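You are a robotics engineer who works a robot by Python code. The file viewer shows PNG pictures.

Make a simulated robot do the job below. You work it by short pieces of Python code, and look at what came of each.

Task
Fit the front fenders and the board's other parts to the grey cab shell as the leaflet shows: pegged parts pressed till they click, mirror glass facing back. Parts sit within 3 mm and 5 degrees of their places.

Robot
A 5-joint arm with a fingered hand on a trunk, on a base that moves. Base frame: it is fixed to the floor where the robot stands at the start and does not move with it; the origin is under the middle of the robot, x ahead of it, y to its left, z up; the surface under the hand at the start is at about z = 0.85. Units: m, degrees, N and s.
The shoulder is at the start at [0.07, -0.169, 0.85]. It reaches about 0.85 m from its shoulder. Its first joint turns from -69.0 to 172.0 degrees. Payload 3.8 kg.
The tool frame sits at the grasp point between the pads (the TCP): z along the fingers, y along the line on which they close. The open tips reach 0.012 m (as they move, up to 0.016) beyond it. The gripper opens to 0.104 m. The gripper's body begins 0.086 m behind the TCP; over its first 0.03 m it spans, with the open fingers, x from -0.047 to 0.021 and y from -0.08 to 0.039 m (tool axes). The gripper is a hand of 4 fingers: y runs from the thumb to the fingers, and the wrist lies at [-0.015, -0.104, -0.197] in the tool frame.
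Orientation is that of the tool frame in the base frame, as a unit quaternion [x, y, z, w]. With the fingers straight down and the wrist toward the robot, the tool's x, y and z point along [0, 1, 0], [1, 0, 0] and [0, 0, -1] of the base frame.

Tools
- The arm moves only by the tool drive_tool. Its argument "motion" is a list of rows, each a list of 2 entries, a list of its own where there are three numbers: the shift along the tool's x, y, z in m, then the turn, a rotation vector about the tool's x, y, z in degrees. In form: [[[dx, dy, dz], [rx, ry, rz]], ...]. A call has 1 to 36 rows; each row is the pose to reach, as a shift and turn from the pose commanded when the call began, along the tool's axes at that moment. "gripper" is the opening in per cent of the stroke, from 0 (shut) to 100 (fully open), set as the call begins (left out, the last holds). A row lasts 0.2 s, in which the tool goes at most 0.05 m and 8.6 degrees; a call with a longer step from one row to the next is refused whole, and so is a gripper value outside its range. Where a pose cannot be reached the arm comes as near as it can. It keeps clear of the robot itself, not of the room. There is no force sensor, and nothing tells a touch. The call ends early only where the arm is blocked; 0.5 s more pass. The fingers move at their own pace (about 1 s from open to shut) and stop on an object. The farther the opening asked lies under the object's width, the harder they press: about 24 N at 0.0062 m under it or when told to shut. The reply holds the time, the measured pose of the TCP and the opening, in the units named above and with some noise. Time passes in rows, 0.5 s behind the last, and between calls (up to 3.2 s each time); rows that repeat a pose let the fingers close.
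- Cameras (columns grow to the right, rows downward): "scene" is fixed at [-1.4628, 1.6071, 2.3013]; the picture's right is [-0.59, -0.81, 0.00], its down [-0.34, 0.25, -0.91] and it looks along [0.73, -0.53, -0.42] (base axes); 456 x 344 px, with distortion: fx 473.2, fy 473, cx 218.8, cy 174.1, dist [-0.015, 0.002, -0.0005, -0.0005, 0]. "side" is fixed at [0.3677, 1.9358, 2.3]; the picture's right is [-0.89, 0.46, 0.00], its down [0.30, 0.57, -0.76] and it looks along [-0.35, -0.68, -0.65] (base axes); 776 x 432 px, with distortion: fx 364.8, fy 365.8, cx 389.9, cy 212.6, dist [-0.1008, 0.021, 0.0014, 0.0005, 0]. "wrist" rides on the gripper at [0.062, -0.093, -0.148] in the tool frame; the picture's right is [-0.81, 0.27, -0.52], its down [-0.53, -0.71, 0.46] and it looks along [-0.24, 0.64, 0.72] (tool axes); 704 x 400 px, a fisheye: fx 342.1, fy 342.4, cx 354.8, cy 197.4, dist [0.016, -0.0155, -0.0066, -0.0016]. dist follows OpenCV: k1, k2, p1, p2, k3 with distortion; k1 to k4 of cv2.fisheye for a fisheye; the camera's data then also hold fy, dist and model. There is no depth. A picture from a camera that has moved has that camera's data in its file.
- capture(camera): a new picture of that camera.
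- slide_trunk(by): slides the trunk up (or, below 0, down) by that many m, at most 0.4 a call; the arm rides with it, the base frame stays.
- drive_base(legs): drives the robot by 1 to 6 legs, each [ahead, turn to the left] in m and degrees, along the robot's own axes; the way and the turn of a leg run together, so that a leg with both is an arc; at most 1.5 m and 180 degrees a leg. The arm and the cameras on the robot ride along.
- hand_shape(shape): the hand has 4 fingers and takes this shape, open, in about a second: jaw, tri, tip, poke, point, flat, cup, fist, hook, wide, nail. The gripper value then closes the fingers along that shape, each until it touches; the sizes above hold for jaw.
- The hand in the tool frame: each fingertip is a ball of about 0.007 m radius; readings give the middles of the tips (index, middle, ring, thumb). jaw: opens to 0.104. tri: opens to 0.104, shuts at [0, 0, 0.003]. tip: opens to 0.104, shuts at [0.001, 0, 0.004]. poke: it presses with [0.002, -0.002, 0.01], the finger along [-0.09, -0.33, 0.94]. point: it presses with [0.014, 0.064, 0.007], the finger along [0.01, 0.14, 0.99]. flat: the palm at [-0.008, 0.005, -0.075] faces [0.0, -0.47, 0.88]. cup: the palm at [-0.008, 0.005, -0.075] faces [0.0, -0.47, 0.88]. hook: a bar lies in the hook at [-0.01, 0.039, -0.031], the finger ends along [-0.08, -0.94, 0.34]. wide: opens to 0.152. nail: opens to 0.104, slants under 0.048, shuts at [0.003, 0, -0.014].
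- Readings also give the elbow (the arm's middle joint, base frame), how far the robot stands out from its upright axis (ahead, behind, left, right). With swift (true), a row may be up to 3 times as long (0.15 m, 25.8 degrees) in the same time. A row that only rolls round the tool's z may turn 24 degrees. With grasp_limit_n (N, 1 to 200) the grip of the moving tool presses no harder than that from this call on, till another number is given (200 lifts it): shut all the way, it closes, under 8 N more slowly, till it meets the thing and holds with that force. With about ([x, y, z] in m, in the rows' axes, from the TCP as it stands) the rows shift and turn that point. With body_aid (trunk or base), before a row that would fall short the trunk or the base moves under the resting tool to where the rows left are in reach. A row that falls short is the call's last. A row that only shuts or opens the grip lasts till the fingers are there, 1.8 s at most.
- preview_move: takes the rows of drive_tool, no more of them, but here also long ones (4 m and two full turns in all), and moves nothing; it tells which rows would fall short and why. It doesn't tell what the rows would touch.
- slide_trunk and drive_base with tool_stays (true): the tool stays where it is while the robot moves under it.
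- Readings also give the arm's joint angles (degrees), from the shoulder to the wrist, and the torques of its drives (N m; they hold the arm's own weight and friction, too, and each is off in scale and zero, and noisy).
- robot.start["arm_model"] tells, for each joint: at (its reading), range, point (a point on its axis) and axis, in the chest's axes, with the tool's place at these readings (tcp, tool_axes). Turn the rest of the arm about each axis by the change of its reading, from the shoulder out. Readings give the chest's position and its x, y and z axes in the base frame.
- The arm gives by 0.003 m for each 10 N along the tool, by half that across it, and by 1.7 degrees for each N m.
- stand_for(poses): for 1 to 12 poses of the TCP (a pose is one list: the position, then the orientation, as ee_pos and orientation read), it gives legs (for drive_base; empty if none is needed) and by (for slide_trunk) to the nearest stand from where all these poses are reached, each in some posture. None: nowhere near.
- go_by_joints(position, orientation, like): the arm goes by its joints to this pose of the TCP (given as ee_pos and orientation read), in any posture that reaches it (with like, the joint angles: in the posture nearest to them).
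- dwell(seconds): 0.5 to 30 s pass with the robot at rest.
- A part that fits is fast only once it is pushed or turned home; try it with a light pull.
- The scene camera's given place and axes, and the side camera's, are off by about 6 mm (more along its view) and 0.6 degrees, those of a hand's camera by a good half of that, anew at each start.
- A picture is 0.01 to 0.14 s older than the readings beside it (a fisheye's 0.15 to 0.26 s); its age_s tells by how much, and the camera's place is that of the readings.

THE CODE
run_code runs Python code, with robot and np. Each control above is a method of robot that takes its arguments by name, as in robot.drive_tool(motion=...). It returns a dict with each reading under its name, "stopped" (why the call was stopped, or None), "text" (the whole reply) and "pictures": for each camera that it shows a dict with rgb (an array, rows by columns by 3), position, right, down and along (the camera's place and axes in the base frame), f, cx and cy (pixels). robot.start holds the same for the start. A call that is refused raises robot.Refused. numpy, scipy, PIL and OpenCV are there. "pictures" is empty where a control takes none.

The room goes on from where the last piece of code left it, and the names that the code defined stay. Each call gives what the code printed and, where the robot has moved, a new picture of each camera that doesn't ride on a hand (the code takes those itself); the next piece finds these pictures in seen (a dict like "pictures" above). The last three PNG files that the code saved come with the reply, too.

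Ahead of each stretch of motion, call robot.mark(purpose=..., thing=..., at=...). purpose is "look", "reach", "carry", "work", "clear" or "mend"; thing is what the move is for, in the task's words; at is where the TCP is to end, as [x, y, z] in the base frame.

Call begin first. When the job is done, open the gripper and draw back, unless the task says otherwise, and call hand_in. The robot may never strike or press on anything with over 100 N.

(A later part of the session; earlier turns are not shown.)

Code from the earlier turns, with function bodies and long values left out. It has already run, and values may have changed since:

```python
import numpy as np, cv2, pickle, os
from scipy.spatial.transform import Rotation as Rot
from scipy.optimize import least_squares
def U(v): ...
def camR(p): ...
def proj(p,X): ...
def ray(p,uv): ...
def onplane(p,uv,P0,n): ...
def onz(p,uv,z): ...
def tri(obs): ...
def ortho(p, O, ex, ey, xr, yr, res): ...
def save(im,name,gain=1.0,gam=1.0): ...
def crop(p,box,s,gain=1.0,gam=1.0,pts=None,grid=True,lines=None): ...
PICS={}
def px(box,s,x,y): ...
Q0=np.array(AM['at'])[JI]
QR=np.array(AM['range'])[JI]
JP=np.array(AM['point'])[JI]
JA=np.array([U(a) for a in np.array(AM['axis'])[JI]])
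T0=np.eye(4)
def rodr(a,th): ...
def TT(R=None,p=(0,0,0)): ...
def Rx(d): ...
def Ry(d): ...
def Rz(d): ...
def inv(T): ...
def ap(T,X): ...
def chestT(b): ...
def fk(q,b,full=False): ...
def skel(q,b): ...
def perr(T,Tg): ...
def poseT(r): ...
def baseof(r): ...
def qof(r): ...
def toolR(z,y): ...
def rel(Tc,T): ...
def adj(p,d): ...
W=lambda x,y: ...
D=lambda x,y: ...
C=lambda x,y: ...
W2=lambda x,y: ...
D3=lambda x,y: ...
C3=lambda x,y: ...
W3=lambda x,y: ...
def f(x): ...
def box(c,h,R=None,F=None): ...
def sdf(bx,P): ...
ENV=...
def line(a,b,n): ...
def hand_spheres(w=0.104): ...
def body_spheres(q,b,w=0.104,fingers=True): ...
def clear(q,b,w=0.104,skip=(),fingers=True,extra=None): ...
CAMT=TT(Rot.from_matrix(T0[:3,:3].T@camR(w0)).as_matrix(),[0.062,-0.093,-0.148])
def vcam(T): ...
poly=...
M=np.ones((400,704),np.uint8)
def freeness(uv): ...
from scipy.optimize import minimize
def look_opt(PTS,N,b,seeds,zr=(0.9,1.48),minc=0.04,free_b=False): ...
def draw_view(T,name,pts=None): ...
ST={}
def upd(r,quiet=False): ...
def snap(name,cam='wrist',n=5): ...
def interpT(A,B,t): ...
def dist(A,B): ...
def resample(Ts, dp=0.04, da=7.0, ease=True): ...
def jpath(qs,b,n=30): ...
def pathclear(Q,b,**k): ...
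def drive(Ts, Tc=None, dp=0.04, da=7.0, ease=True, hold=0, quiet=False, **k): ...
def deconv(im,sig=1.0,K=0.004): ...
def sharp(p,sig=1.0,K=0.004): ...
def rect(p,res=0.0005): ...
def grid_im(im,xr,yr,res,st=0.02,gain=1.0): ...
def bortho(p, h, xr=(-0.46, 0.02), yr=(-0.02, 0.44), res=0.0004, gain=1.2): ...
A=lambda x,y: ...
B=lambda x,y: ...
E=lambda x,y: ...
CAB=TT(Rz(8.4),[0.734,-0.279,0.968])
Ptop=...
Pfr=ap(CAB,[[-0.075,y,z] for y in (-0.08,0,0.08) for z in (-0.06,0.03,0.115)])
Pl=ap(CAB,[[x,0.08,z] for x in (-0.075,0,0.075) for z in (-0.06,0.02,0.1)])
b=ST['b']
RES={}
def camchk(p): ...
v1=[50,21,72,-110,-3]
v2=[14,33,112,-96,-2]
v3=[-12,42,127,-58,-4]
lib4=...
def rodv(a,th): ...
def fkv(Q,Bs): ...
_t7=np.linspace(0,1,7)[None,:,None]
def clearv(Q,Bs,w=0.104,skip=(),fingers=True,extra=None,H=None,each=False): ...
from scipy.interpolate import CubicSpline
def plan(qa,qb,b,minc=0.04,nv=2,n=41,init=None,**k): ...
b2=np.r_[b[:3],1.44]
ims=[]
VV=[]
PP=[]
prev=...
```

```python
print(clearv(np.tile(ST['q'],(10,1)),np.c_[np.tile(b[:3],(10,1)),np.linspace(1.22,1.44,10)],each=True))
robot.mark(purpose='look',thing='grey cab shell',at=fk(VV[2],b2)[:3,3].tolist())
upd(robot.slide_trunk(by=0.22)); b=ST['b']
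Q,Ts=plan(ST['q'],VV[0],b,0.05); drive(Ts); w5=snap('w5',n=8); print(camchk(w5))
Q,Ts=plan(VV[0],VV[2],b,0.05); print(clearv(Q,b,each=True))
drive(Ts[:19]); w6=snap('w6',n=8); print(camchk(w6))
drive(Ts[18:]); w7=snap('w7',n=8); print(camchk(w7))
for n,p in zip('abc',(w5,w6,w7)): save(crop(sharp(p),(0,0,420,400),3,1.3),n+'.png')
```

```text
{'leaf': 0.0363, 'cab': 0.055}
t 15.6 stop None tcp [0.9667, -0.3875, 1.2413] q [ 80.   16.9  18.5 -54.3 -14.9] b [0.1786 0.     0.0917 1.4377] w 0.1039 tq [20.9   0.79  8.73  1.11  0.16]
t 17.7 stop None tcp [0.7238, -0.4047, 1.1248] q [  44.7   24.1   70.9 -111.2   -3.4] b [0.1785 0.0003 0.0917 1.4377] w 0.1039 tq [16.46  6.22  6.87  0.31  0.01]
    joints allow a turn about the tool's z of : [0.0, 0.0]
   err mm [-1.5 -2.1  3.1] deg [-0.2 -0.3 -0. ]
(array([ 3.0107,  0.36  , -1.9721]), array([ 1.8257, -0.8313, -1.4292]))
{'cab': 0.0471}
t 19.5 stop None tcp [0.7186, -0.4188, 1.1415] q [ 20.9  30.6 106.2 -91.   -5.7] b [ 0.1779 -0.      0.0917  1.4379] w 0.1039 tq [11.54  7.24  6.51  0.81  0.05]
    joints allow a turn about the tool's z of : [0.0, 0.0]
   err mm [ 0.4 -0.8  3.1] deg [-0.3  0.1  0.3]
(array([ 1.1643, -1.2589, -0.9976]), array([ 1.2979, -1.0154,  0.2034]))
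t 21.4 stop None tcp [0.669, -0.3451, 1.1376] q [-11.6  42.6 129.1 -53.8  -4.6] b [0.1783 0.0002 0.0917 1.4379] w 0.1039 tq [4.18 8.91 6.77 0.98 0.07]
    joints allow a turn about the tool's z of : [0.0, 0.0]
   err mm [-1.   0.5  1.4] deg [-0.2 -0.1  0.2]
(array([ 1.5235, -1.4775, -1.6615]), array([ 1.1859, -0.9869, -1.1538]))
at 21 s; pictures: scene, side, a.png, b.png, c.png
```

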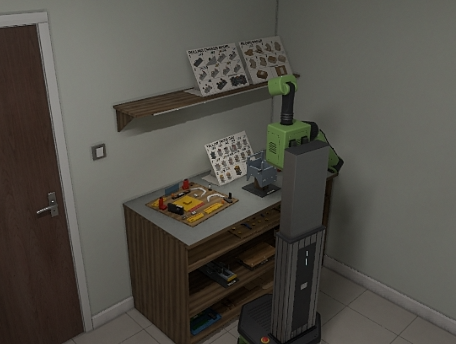

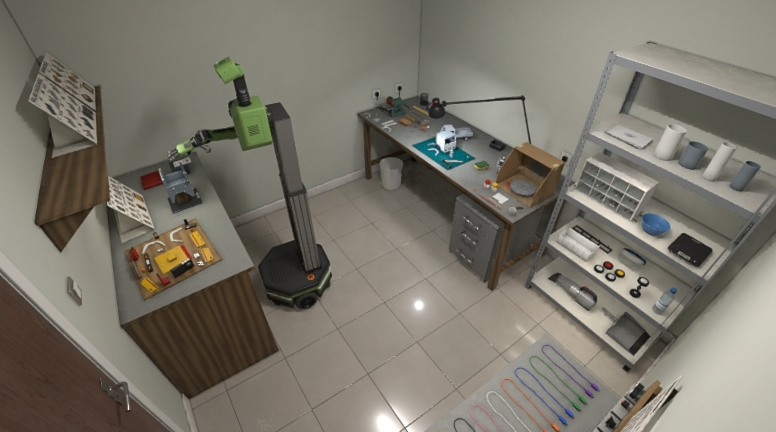

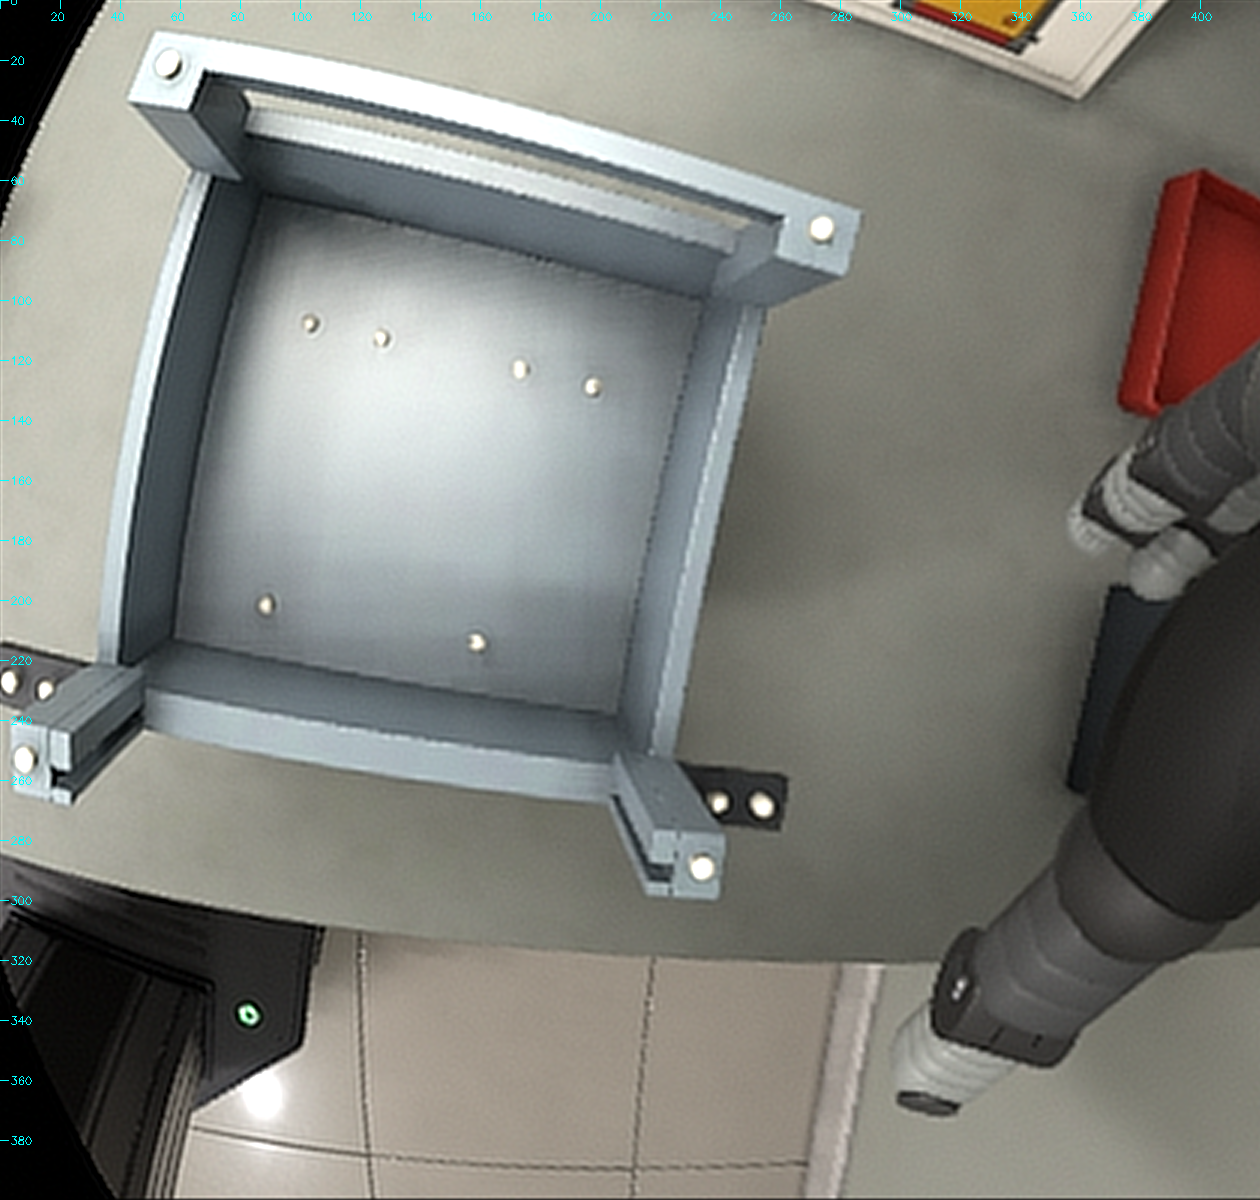

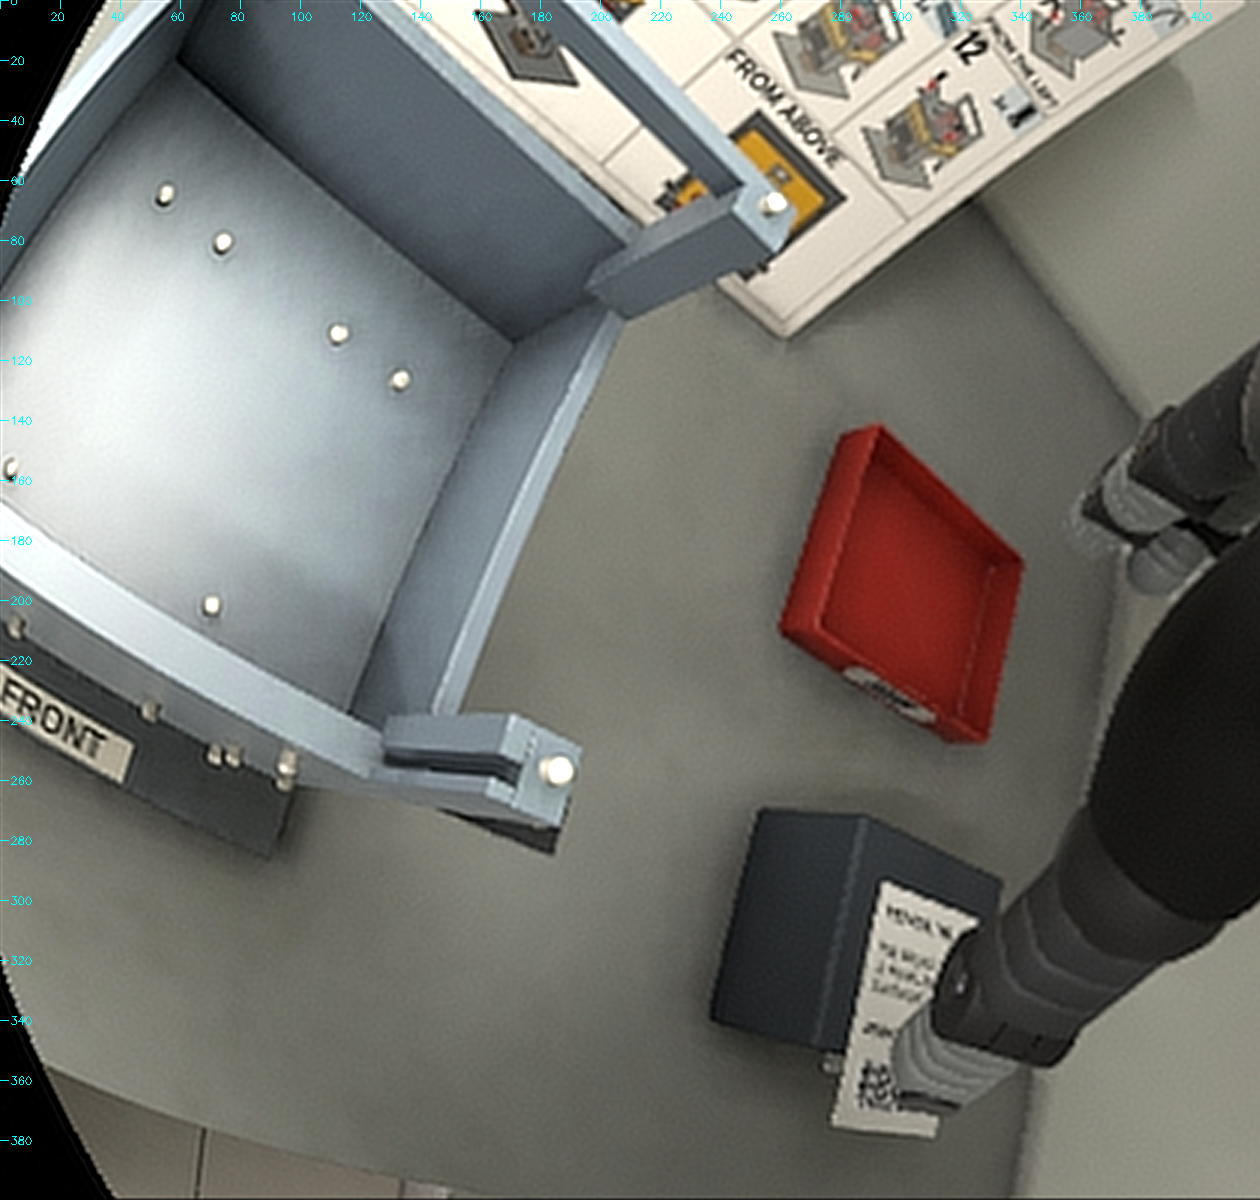

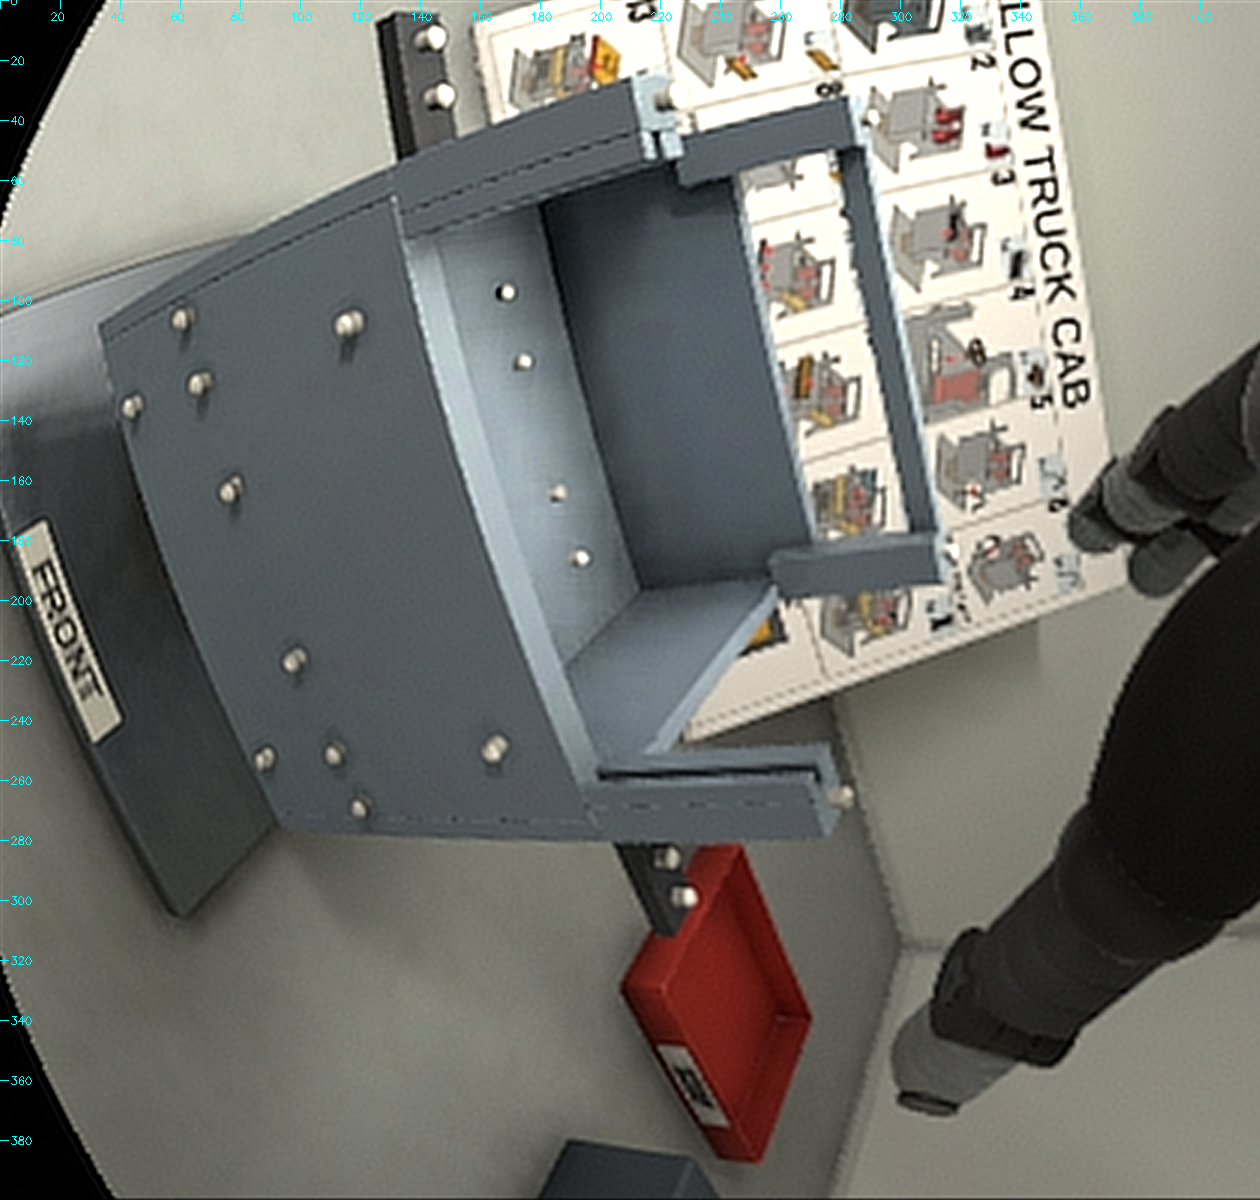

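```python
lib5=r'''
from scipy.ndimage import map_coordinates, gaussian_filter
def prism(poly,z0,z1,F=None):
    P=np.array(poly,float); n=len(P)
    V=np.r_[np.c_[P,[z0]*n],np.c_[P,[z1]*n]]
    return V if F is None else ap(F,V)
def bx(x0,x1,y0,y1,z0,z1,F=None): return prism([(x0,y0),(x1,y0),(x1,y1),(x0,y1)],z0,z1,F)
def cyl(x,y,r,z0,z1,F=None,n=16): 
    a=np.arange(n)*2*np.pi/n; return prism(np.c_[x+r*np.cos(a),y+r*np.sin(a)],z0,z1,F)
FXZ=TT(np.array([[1,0,0],[0,0,1],[0,1,0.]]))   # poly in (x,z), extruded along y
FYZ=TT(np.array([[0,0,1],[1,0,0],[0,1,0.]]))   # poly in (y,z), extruded along x
def topo(V):
    n=len(V)//2; c=V.mean(0); faces=[list(range(n)),list(range(n,2*n))]+[[i,(i+1)%n,n+(i+1)%n,n+i] for i in range(n)]
    N=[]
    for f in faces:
        P=V[f]; m=np.cross(P-P.mean(0),np.roll(P,-1,0)-P.mean(0)).sum(0); m=m/(np.linalg.norm(m)+1e-18)
        if m@(P.mean(0)-c)<0: m=-m
        N.append(np.r_[m,-m@P.mean(0)])
    E=[(i,(i+1)%n,0,2+i) for i in range(n)]+[(n+i,n+(i+1)%n,1,2+i) for i in range(n)]+[(i,n+i,2+i,2+(i-1)%n) for i in range(n)]
    return np.array(N),E
def inside(PL,P):
    r=np.zeros(len(P),bool)
    for N in PL: r|=((P@N[:,:3].T+N[:,3])<0).all(1)
    return r
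def occluded(PL,C,P,eps=0.0006):
    d=P-C; L=np.linalg.norm(d,axis=1); d=d/L[:,None]; r=np.zeros(len(P),bool)
    for N in PL:
        a=N[:,:3]@C+N[:,3]+0.00008; bb=d@N[:,:3].T
        with np.errstate(divide='ignore',invalid='ignore'): t=-a/bb
        t0=np.where(bb<0,t,-1e9).max(1); t1=np.where(bb>0,t,1e9).min(1)
        r|=(t0<t1)&(t0<L-eps)&(t1>0)
    return r
def samples(S,C,sp=0.002,occ=(),use=None):
    # S list of vertex arrays, C camera centre (same frame). returns i,j,t
    tp=[topo(V) for V in S]; PL=[t[0] for t in tp]; off=np.cumsum([0]+[len(V) for V in S]); V=np.concatenate(S); I=[];J=[];Tt=[];N1=[];N2=[]
    for k,(N,E) in enumerate(tp):
        if use is not None and k not in use: continue
        for i,j,f1,f2 in E:
            a,c=V[off[k]+i],V[off[k]+j]; L=np.linalg.norm(a-c)
            if L<1e-5: continue
            n1,n2=N[f1,:3],N[f2,:3]
            if n1@n2>0.85 and (n1@(C-a))*(n2@(C-a))>0: continue
            m=max(1,int(L/sp)); t=(np.arange(m)+0.5)/m
            I+=[off[k]+i]*m; J+=[off[k]+j]*m; Tt+=list(t); N1+=[n1]*m; N2+=[n2]*m
    I=np.array(I);J=np.array(J);Tt=np.array(Tt);N1=np.array(N1);N2=np.array(N2); P=V[I]*(1-Tt[:,None])+V[J]*Tt[:,None]
    e=np.cross(N1,N2); e/=np.linalg.norm(e,axis=1)[:,None]+1e-12; h=0.00025
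    t1=np.cross(e,N1); t1*=np.sign((t1*N2).sum(1))[:,None]; t2=np.cross(e,N2); t2*=np.sign((t2*N1).sum(1))[:,None]
    a=inside(PL,P+h*(t1*1.0-N1*0.3)); c=inside(PL,P+h*(t2*1.0-N2*0.3)); o=inside(PL,P+h*(N1+N2))
    ok=(~a&~c&~o)|(a&c&~o)|((a^c)&o)
    ok&=~occluded(PL+[topo(x)[0] for x in occ],C,P)
    return I[ok],J[ok],Tt[ok]
def measure(p,uv,nrm,rng=3.0,thr=2.0):
    s=np.arange(-rng-1,rng+1.01,0.25); tg=np.c_[-nrm[:,1],nrm[:,0]]; im=p['rgb'].astype(np.float32); prof=0
    for o in (-1,0,1):
        X=uv[:,None]+s[None,:,None]*nrm[:,None]+o*tg[:,None]
        prof=prof+cv2.remap(im,X[...,0].astype(np.float32),X[...,1].astype(np.float32),cv2.INTER_CUBIC)/3
    g=np.linalg.norm(prof[:,4:]-prof[:,:-4],axis=2)/np.sqrt(3); sc=s[2:-2]
    pk=(g[:,1:-1]>=g[:,:-2])&(g[:,1:-1]>g[:,2:]); w=np.sqrt(g[:,1:-1])*np.exp(-0.5*(sc[1:-1]/(rng*0.7))**2)*pk
    k=w.argmax(1)+1; r=np.arange(len(uv)); a,b_,c=g[r,k-1],g[r,k],g[r,k+1]
    d=sc[k]+0.25*np.clip(0.5*(a-c)/(a-2*b_+c-1e-9),-1,1)
    return d,b_*(w.max(1)>0)*(b_>thr)
def valid_px(p,uv):
    h,w=p['rgb'].shape[:2]; ok=(uv[:,0]>3)&(uv[:,0]<w-4)&(uv[:,1]>3)&(uv[:,1]<h-4)
    if p['model']=='fisheye': ok&=np.hypot(uv[:,0]-p['cx'],uv[:,1]-p['cy'])<352
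    if p.get('mask') is not None:
        u=np.clip(uv.round().astype(int),0,[w-1,h-1]); ok&=p['mask'][u[:,1],u[:,0]]>0
    return ok
def edge_obs(p,S,T,rng=3.0,sp=0.002,occ=(),use=None,thr=2.0):
    C=ap(inv(T),p['position']); I,J,t=samples(S,C,sp,occ,use); V=ap(T,np.concatenate(S)); P=V[I]*(1-t[:,None])+V[J]*t[:,None]
    uv=proj(p,P); e=V[J]-V[I]; e/=np.linalg.norm(e,axis=1)[:,None]; tg=proj(p,P+e*1e-4)-uv; L=np.linalg.norm(tg,axis=1); tg/=L[:,None]; nrm=np.c_[-tg[:,1],tg[:,0]]
    ok=valid_px(p,uv)&(L>0.03*0.2/np.linalg.norm(P-p['position'],axis=1))
    if ok.sum()==0: return dict(I=I[:0],J=J[:0],t=t[:0],n=nrm[:0],uv=uv[:0],w=t[:0],d=t[:0])
    I,J,t,uv,nrm=I[ok],J[ok],t[ok],uv[ok],nrm[ok]
    d,g=measure(p,uv,nrm,rng,thr); k=g>0
    return dict(I=I[k],J=J[k],t=t[k],n=nrm[k],uv=(uv+d[:,None]*nrm)[k],w=np.sqrt(np.minimum(g[k],12)/12),d=d[k])
def edge_res(p,V,o):
    if len(o['t'])==0: return np.zeros(0)
    P=V[o['I']]*(1-o['t'][:,None])+V[o['J']]*o['t'][:,None]; return ((proj(p,P)-o['uv'])*o['n']).sum(1)*o['w']
def overlay(p,items,box,s,gain=1.3,gam=1.0,pts=None,occ=(),sh=True):
    im=crop(sharp(p) if sh else p,box,s,gain,gam,pts=pts)
    for S,T in items:
        I,J,t=samples(S,ap(inv(T),p['position']),0.0012,[ap(inv(T),o) for o in occ]); V=ap(T,np.concatenate(S)); uv=(proj(p,V[I]*(1-t[:,None])+V[J]*t[:,None])-box[:2])*s
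        for u,v in uv:
            if 0<=u<im.shape[1]-1 and 0<=v<im.shape[0]-1: cv2.circle(im,(int(round(u)),int(round(v))),1,(0,255,0),-1)
    return im
def dT(d): return TT(Rot.from_rotvec(d[3:6]).as_matrix(),d[:3])
def camT(p): return TT(Rot.from_matrix(camR(p)).as_matrix(),p['position'])
def withT(p,C):
    q=dict(p); q['position']=C[:3,3].copy(); q['right'],q['down'],q['along']=C[:3,:3].T; return q
'''
open('lib5.py','w').write(lib5); exec(lib5)
# ---- point-based start
P5=lambda x,y:('w5',(x/3,y/3)); P6=lambda x,y:('w6',(x/3,y/3)); P7=lambda x,y:('w7',(x/3,y/3))
A=lambda x,y:('w2',(140+x/6.5,245+y/6.5)); B=lambda x,y:('w1',(195+x/8,315+y/8)); E=lambda x,y:('w0',(250+x/3.6,150+y/3.6))
PO={ # name: (left obs, right obs)
'topR':([P5(168,65),P7(873,118),A(510,321),B(541,192)],[P5(822,229),P6(774,203),P7(951,550),B(1114,366)]),
'topF':([P5(24,759),P7(670,98)],[P5(702,867),P6(559,771),P7(841,796)]),
'seatO':([P5(310,324),P6(166,194),P7(507,292),A(572,470),B(471,384)],[P5(592,386),P6(400,380),P7(581,558),A(994,584),B(795,479)]),
'seatI':([P5(382,339),P6(223,242),P7(524,361),A(682,505),B(556,409)],[P5(520,369),P6(339,334),P7(559,493),A(891,560),B(714,457)]),
'dash':([P5(266,604),P6(10,468),A(490,845)],[P5(477,642),P6(211,605),A(808,925)]),
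'mirO':([P5(10,682),P7(431,37),A(146,957)],[P5(762,805),P7(684,896)]),
'mirI':([P5(46,690),P7(441,96),A(215,975)],[P5(719,802),P7(668,858)]),
'panel':([P7(347,324)],[P7(494,749),E(775,553)]),
'grille':([P7(230,492)],[P7(293,660),E(600,570)]),
'hlI':([P7(199,383)],[P7(334,754),E(657,588)]),
'hlO':([P7(182,319)],[P7(360,807),E(688,604)]),
'bump':([P7(131,407)],[P7(263,759),E(596,610)]),
'c_rearout':([P5(155,31),A(468,255),B(507,148)],[P5(862,212),B(1150,342)]),
'c_rearfo':([P5(130,97),A(445,349),P7(850,96)],[P5(847,275),P6(779,253),P7(940,582)]),
'c_rearfi':([P5(188,112),A(546,381),B(563,237),P7(858,146)],[P5(771,256),P6(730,212),P7(934,538)]),
'c_floorR':([P5(262,195),P6(177,62),P7(540,206)],[P5(703,299),P6(515,343),P7(640,590)]),
'c_floorF':([P5(175,637),A(350,877)],[P5(616,714),P6(348,712)]),
'c_frontout':([P7(629,81)],[P5(719,898),P6(561,828),P7(825,837)]),
'c_frontbot':([P7(99,324),E(293,512)],[P7(281,829),E(622,624)]),
'c_sidetopR':([P5(192,171),B(428,242)],[P5(768,309),P6(623,320),P7(782,600)]),
'c_plateF':([E(160,585)],[E(571,714),P6(270,858),P7(178,917)]),
}
names=list(PO); pn=sorted({o[0] for n in names for s_ in PO[n] for o in s_})
X0=[]
for n in names:
    o=PO[n][0] if len(PO[n][0])>=len(PO[n][1]) else PO[n][1]; X=ap(inv(CAB),tri([(PICS[a],uv) for a,uv in o])[0]); X0.append([X[0],abs(X[1]),X[2]])
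def f(x,show=False):
    Cb=CAB@TT(Rz(np.degrees(x[1])),[0,x[0],0]); he=dT(x[2:8]); r=[x[2:8]/([.003]*3+[.006]*3)]; cs={}
    for i,a in enumerate(pn):
        d=x[8+6*i:14+6*i]; cs[a]=withT(PICS[a],camT(PICS[a])@he@dT(d)); r.append(d/([.0007]*3+[.002]*3))
    X=x[8+6*len(pn):].reshape(-1,3)
    for n,P in zip(names,X):
        rr=[]
        for sg,ob in zip((1,-1),PO[n]):
            for a,uv in ob: rr.append((proj(cs[a],ap(Cb,P*[1,sg,1]))[0]-uv)/0.5)
        r+=rr
        if show: print(n,(P*1000).round(1),np.abs(rr).max().round(1))
    return np.concatenate(r)
s=least_squares(f,np.r_[np.zeros(8+6*len(pn)),np.ravel(X0)],loss='soft_l1',x_scale=0.001); f(s.x,True)
print(s.x[:8]*1000); print(pn); print((s.x[8:8+6*len(pn)].reshape(-1,6)*1000).round(1)); BA0=s.x.copy()
```

```text
topR [ 63.4  66.4 121.1] 2.3
topF [-61.   69.8 120. ] 2.6
seatO [32.7 42.6  9.7] 1.9
seatI [32.7 20.8  9.5] 1.2
dash [-41.6  31.8  11.2] 19.7
mirO [-61.8  96.6  72.1] 1.6
mirI [-61.6  85.   72.3] 0.8
panel [-71.5  47.9  44.4] 0.6
grille [-71.2  21.6 -12. ] 0.9
hlI [-71.   48.1 -12.1] 1.4
hlO [-72.1  63.5 -11.2] 0.4
bump [-70.7  49.8 -46.7] 0.2
c_rearout [ 70.5  74.7 117.1] 2.8
c_rearfo [ 57.2  74.1 117.9] 2.2
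c_rearfi [ 56.3  59.1 117.7] 1.1
c_floorR [64.7 67.9  7.1] 4.6
c_floorF [-53.4  64.   25.8] 2.5
c_frontout [-68.7  74.6 117.1] 4.3
c_frontbot [-68.2  74.3 -58.8] 1.9
c_sidetopR [56.5 73.7 63.3] 1.9
c_plateF [ -92.1   95.6 -113.5] 5.2
[-2.7355 -5.9194  0.4122  4.0156 -2.4126 -0.8528  4.418   0.875 ]
['w0', 'w1', 'w2', 'w5', 'w6', 'w7']
[[-0.3  0.3 -0.2 -1.2 -0.6  1.2]
 [ 0.  -0.2  0.4  1.1  0.1  0.8]
 [ 0.3  0.2  0.1 -0.6  0.9 -1.3]
 [ 0.   0.3 -0.6  9.5  0.5 -4.8]
 [-0.6 -1.5  0.6 -6.8 -5.6  5.7]
 [ 0.5  0.3 -0.4  0.5  1.9 -0.6]]
at 21 s; pictures: none, as the robot has not moved
```

```python
w7b=snap('w7b',n=8)
print(w7b['position']-w7['position'],np.degrees(perr(camT(w7b),camT(w7))[3:]),w7b['age_s'],w7['age_s'],w7['sd'],w6['sd'],w5['sd'])
g=lambda p:p['rgb'][20:330,20:280].mean(2).astype(np.float32)
print(cv2.phaseCorrelate(g(w7),g(w7b)), np.abs(g(w7)-g(w7b)).mean())
Cb=CAB@TT(Rz(np.degrees(BA0[1])),[0,BA0[0],0]); he=dT(BA0[2:8])
X=BA0[8+6*len(pn):].reshape(-1,3)
for n,P in zip(names,X):
    if n in ('dash','c_floorR','c_plateF','c_frontout','topR','topF'):
        for sg,ob in zip((1,-1),PO[n]):
            for a,uv in ob:
                i=pn.index(a); c=withT(PICS[a],camT(PICS[a])@he@dT(BA0[8+6*i:14+6*i])); print(n,sg,a,(proj(c,ap(Cb,P*[1,sg,1]))[0]-uv).round(1))
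```

```text
[0. 0. 0.] [0. 0. 0.] 0.227 0.227 [0. 0. 0.] [0. 0. 0.] [0. 0. 0.]
((0.0006469949163374622, -0.0016785166384352124), 0.9951930911452682) 0.3639325
topR 1 w5 [-0.  -0.3]
topR 1 w7 [-0.5  0.5]
topR 1 w2 [0.1 0.2]
topR 1 w1 [ 0.5 -0.1]
topR -1 w5 [-0.2 -0.1]
topR -1 w6 [0.3 1.1]
topR -1 w7 [0.5 0.4]
topR -1 w1 [-0.6 -0.3]
topF 1 w5 [0.5 0.4]
topF 1 w7 [-0.1 -0. ]
topF -1 w5 [0.6 0. ]
topF -1 w6 [-0.1 -1.3]
topF -1 w7 [0.2 0.3]
dash 1 w5 [ 8.5 -0.2]
dash 1 w6 [8.9 0.7]
dash 1 w2 [6.4 0.6]
dash -1 w5 [ 9.5 -0.1]
dash -1 w6 [9.8 1.7]
dash -1 w2 [ 6.4 -0.2]
c_floorR 1 w5 [ 1.  -0.2]
c_floorR 1 w6 [ 0.2 -2.3]
c_floorR 1 w7 [-0.3 -1.4]
c_floorR -1 w5 [-0.1  0.7]
c_floorR -1 w6 [-1.4  0.6]
c_floorR -1 w7 [ 0.3 -0.4]
c_frontout 1 w7 [ 0.1 -2.2]
c_frontout -1 w5 [-0.2  0.3]
c_frontout -1 w6 [-0.7 -2.1]
c_frontout -1 w7 [-0.1  0.4]
c_plateF 1 w0 [-0.2 -0.1]
c_plateF -1 w0 [-0.1 -0.4]
c_plateF -1 w6 [-2.6  0.2]
c_plateF -1 w7 [0.4 0.2]
at 21 s; pictures: none, as the robot has not moved
```

```python
PO['dashL']=(PO['dash'][0],[]); PO['dashR']=([],PO['dash'][1]); del PO['dash']; PO['c_floorF']=([P5(175,637),A(350,877)],[P5(616,714)])
names=list(PO); X0=[]
for n in names:
    o=PO[n][0] if len(PO[n][0])>=len(PO[n][1]) else PO[n][1]; X=ap(inv(CAB),tri([(PICS[a],uv) for a,uv in o])[0]); X0.append([X[0],abs(X[1]),X[2]])
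s=least_squares(f,np.r_[np.zeros(8+6*len(pn)),np.ravel(X0)],loss='soft_l1',x_scale=0.001); f(s.x,True)
print(s.x[:8]*1000); print(pn); print((s.x[8:8+6*len(pn)].reshape(-1,6)*1000).round(1)); BA0=s.x.copy()
for a in ['w0']+['w%d'%i for i in range(1,8)]:
    r=PICS[a].get('r') or robot.start
    for T in (poseT(r),fk(qof(r),baseof(r))):
        Dm=inv(T)@camT(PICS[a]); print(a,(Dm[:3,3]*1000).round(1),np.degrees(Rot.from_matrix(Dm[:3,:3]@CAMT[:3,:3].T).as_rotvec()).round(2),end='  |  ')
    print()
```

```text
topR [ 63.6  66.5 121. ] 2.0
topF [-61.   69.8 119.9] 1.6
seatO [32.8 42.6  9.5] 1.4
seatI [32.8 20.9  9.4] 0.9
mirO [-61.9  96.8  72. ] 1.5
mirI [-61.7  85.1  72.1] 0.7
panel [-71.6  47.9  44.3] 0.6
grille [-71.3  21.6 -12.1] 0.9
hlI [-71.1  48.2 -12.2] 1.3
hlO [-72.2  63.6 -11.3] 0.5
bump [-70.8  49.9 -46.9] 0.2
c_rearout [ 70.7  74.8 116.9] 2.8
c_rearfo [ 57.3  74.2 117.8] 2.2
c_rearfi [ 56.4  59.2 117.6] 1.2
c_floorR [64.7 67.8  7.1] 2.6
c_floorF [-55.8  65.6  17.5] 1.2
c_frontout [-68.8  74.6 117.1] 4.1
c_frontbot [-68.3  74.4 -59. ] 1.9
c_sidetopR [56.6 73.8 63.2] 1.8
c_plateF [ -92.2   95.7 -113.7] 2.2
dashL [-43.8  40.    8.1] 0.3
dashR [-43.7  23.7   9.2] 0.7
[-2.0761 -5.1662  0.4865  3.6741 -2.7602 -0.5374  3.1757  1.5105]
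['w0', 'w1', 'w2', 'w5', 'w6', 'w7']
[[ -0.3   0.4  -0.2  -1.7  -0.7   0.9]
 [  0.1  -0.2   0.4   1.1   0.3   0.5]
 [  0.3   0.3   0.1  -0.6   0.5  -0.1]
 [ -0.2   0.1  -0.6   8.2   0.4  -7.1]
 [ -0.1  -2.8   0.8 -13.3  -9.9   6.4]
 [  0.3   0.3  -0.5   1.1   3.1  -1.2]]
w0 [  61.4  -91.9 -146.3] [-0.08  0.05 -0.06]  |  w0 [  61.2  -90.3 -147.3] [ 0.  0. -0.]  |  
w1 [  60.6  -93.5 -145.6] [-0.09  0.04  0.06]  |  w1 [  60.7  -94.7 -147.4] [-0.27 -0.01  0.13]  |  
w2 [  61.4  -91.4 -147.3] [-0.17 -0.01  0.15]  |  w2 [  61.6  -91.6 -147.1] [-0.14  0.01  0.05]  |  
w3 [  61.2  -90.  -148.1] [-0.08  0.07  0.02]  |  w3 [  61.5  -89.9 -146.9] [-0.04 -0.03  0.03]  |  
w4 [  62.2  -91.6 -147.5] [-0.13  0.04 -0.02]  |  w4 [  62.8  -91.6 -145.4] [-0.08  0.06  0.11]  |  
w5 [  63.6  -89.8 -148.1] [-0.08 -0.15  0.06]  |  w5 [  62.1  -90.6 -147.8] [-0.11 -0.05  0.16]  |  
w6 [  61.6  -91.7 -146.6] [-0.09 -0.02  0.18]  |  w6 [  61.2  -91.6 -147.7] [-0.11 -0.04  0.17]  |  
w7 [  61.9  -92.8 -145.3] [-0.02  0.08 -0.03]  |  w7 [  62.   -92.7 -146.1] [-0.1   0.05  0.02]  |
at 21 s; pictures: none, as the robot has not moved
```

```python
from scipy.ndimage import binary_erosion
HM=binary_erosion(M>0,iterations=6,border_value=1).astype(np.uint8)
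polyM=np.ones((400,704),np.uint8); cv2.fillPoly(polyM,[poly.astype(np.int32)],0); HM=binary_erosion(polyM>0,iterations=6,border_value=1).astype(np.uint8)
for a in PICS:
    if a[0]=='w': PICS[a]['mask']=HM
CP=dict(hw=74.5,hl=69.3,ts=5.5,tr=5.5,tf=8,zs=57,zf=57,zt=111,zb=-65,rpx=14,rpy=15,fpx=14,fpy=10.5,rib=4.5,r1=4,r2=9,zw0=72,zw1=101,bx0=-67,bx1=-57,by=104,bz0=56,bz1=62,pl=95,plx0=-94,plx1=94,plz=-119,plt=4)
def cabS(c):
    c={k:v/1000 for k,v in c.items()}; g=lambda *k:[c[i] for i in k]; hw,hl=c['hw'],c['hl']; S=[]
    S.append(bx(-hl,hl,-hw,hw,-0.005,0)); S.append(bx(-hl,-hl+c['tf'],-hw,hw,c['zb'],c['zf']))
    S.append(bx(hl-c['tr'],hl,-hw,hw,-0.005,c['zw0'])); S.append(bx(hl-c['tr'],hl,-hw,hw,c['zw1'],c['zt']))
    S.append(bx(c['plx0'],c['plx1'],-c['pl'],c['pl'],c['plz']-c['plt'],c['plz']))
    for s in (1,-1):
        S.append(bx(-hl,hl,s*(hw-c['ts']),s*hw,-0.005,c['zs']))
        S.append(bx(hl-c['rpx'],hl,s*(hw-c['rpy']),s*hw,c['zs']-0.0003,c['zt']))
        S.append(bx(-hl,-hl+c['fpx'],s*(hw-c['fpy']),s*hw,c['zs']-0.0003,c['zt']))
        S.append(bx(-hl,-hl+c['r1'],s*(hw-c['fpy']-c['rib']),s*hw,c['zs']-0.0003,c['zt']))
        S.append(bx(-hl+c['r2'],-hl+c['fpx'],s*(hw-c['fpy']-c['rib']),s*hw,c['zs']-0.0003,c['zt']))
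        S.append(bx(c['bx0'],c['bx1'],s*(hw-0.002),s*c['by'],c['bz0'],c['bz1']))
    return S
CAB=CAB@TT(Rz(np.degrees(BA0[1])),[0,BA0[0],0])@TT(None,[0.0012,0,0.006]); HE=dT(BA0[2:8])
CAM={a:withT(PICS[a],camT(PICS[a])@HE@dT(BA0[8+6*i:14+6*i])) for i,a in enumerate(pn)}
for n,a in zip('abc',('w5','w6','w7')): save(overlay(CAM[a],[(cabS(CP),CAB)],(0,0,330,330),4),n+'.png')
```

```text
at 21 s; pictures: a.png, b.png, c.png
```

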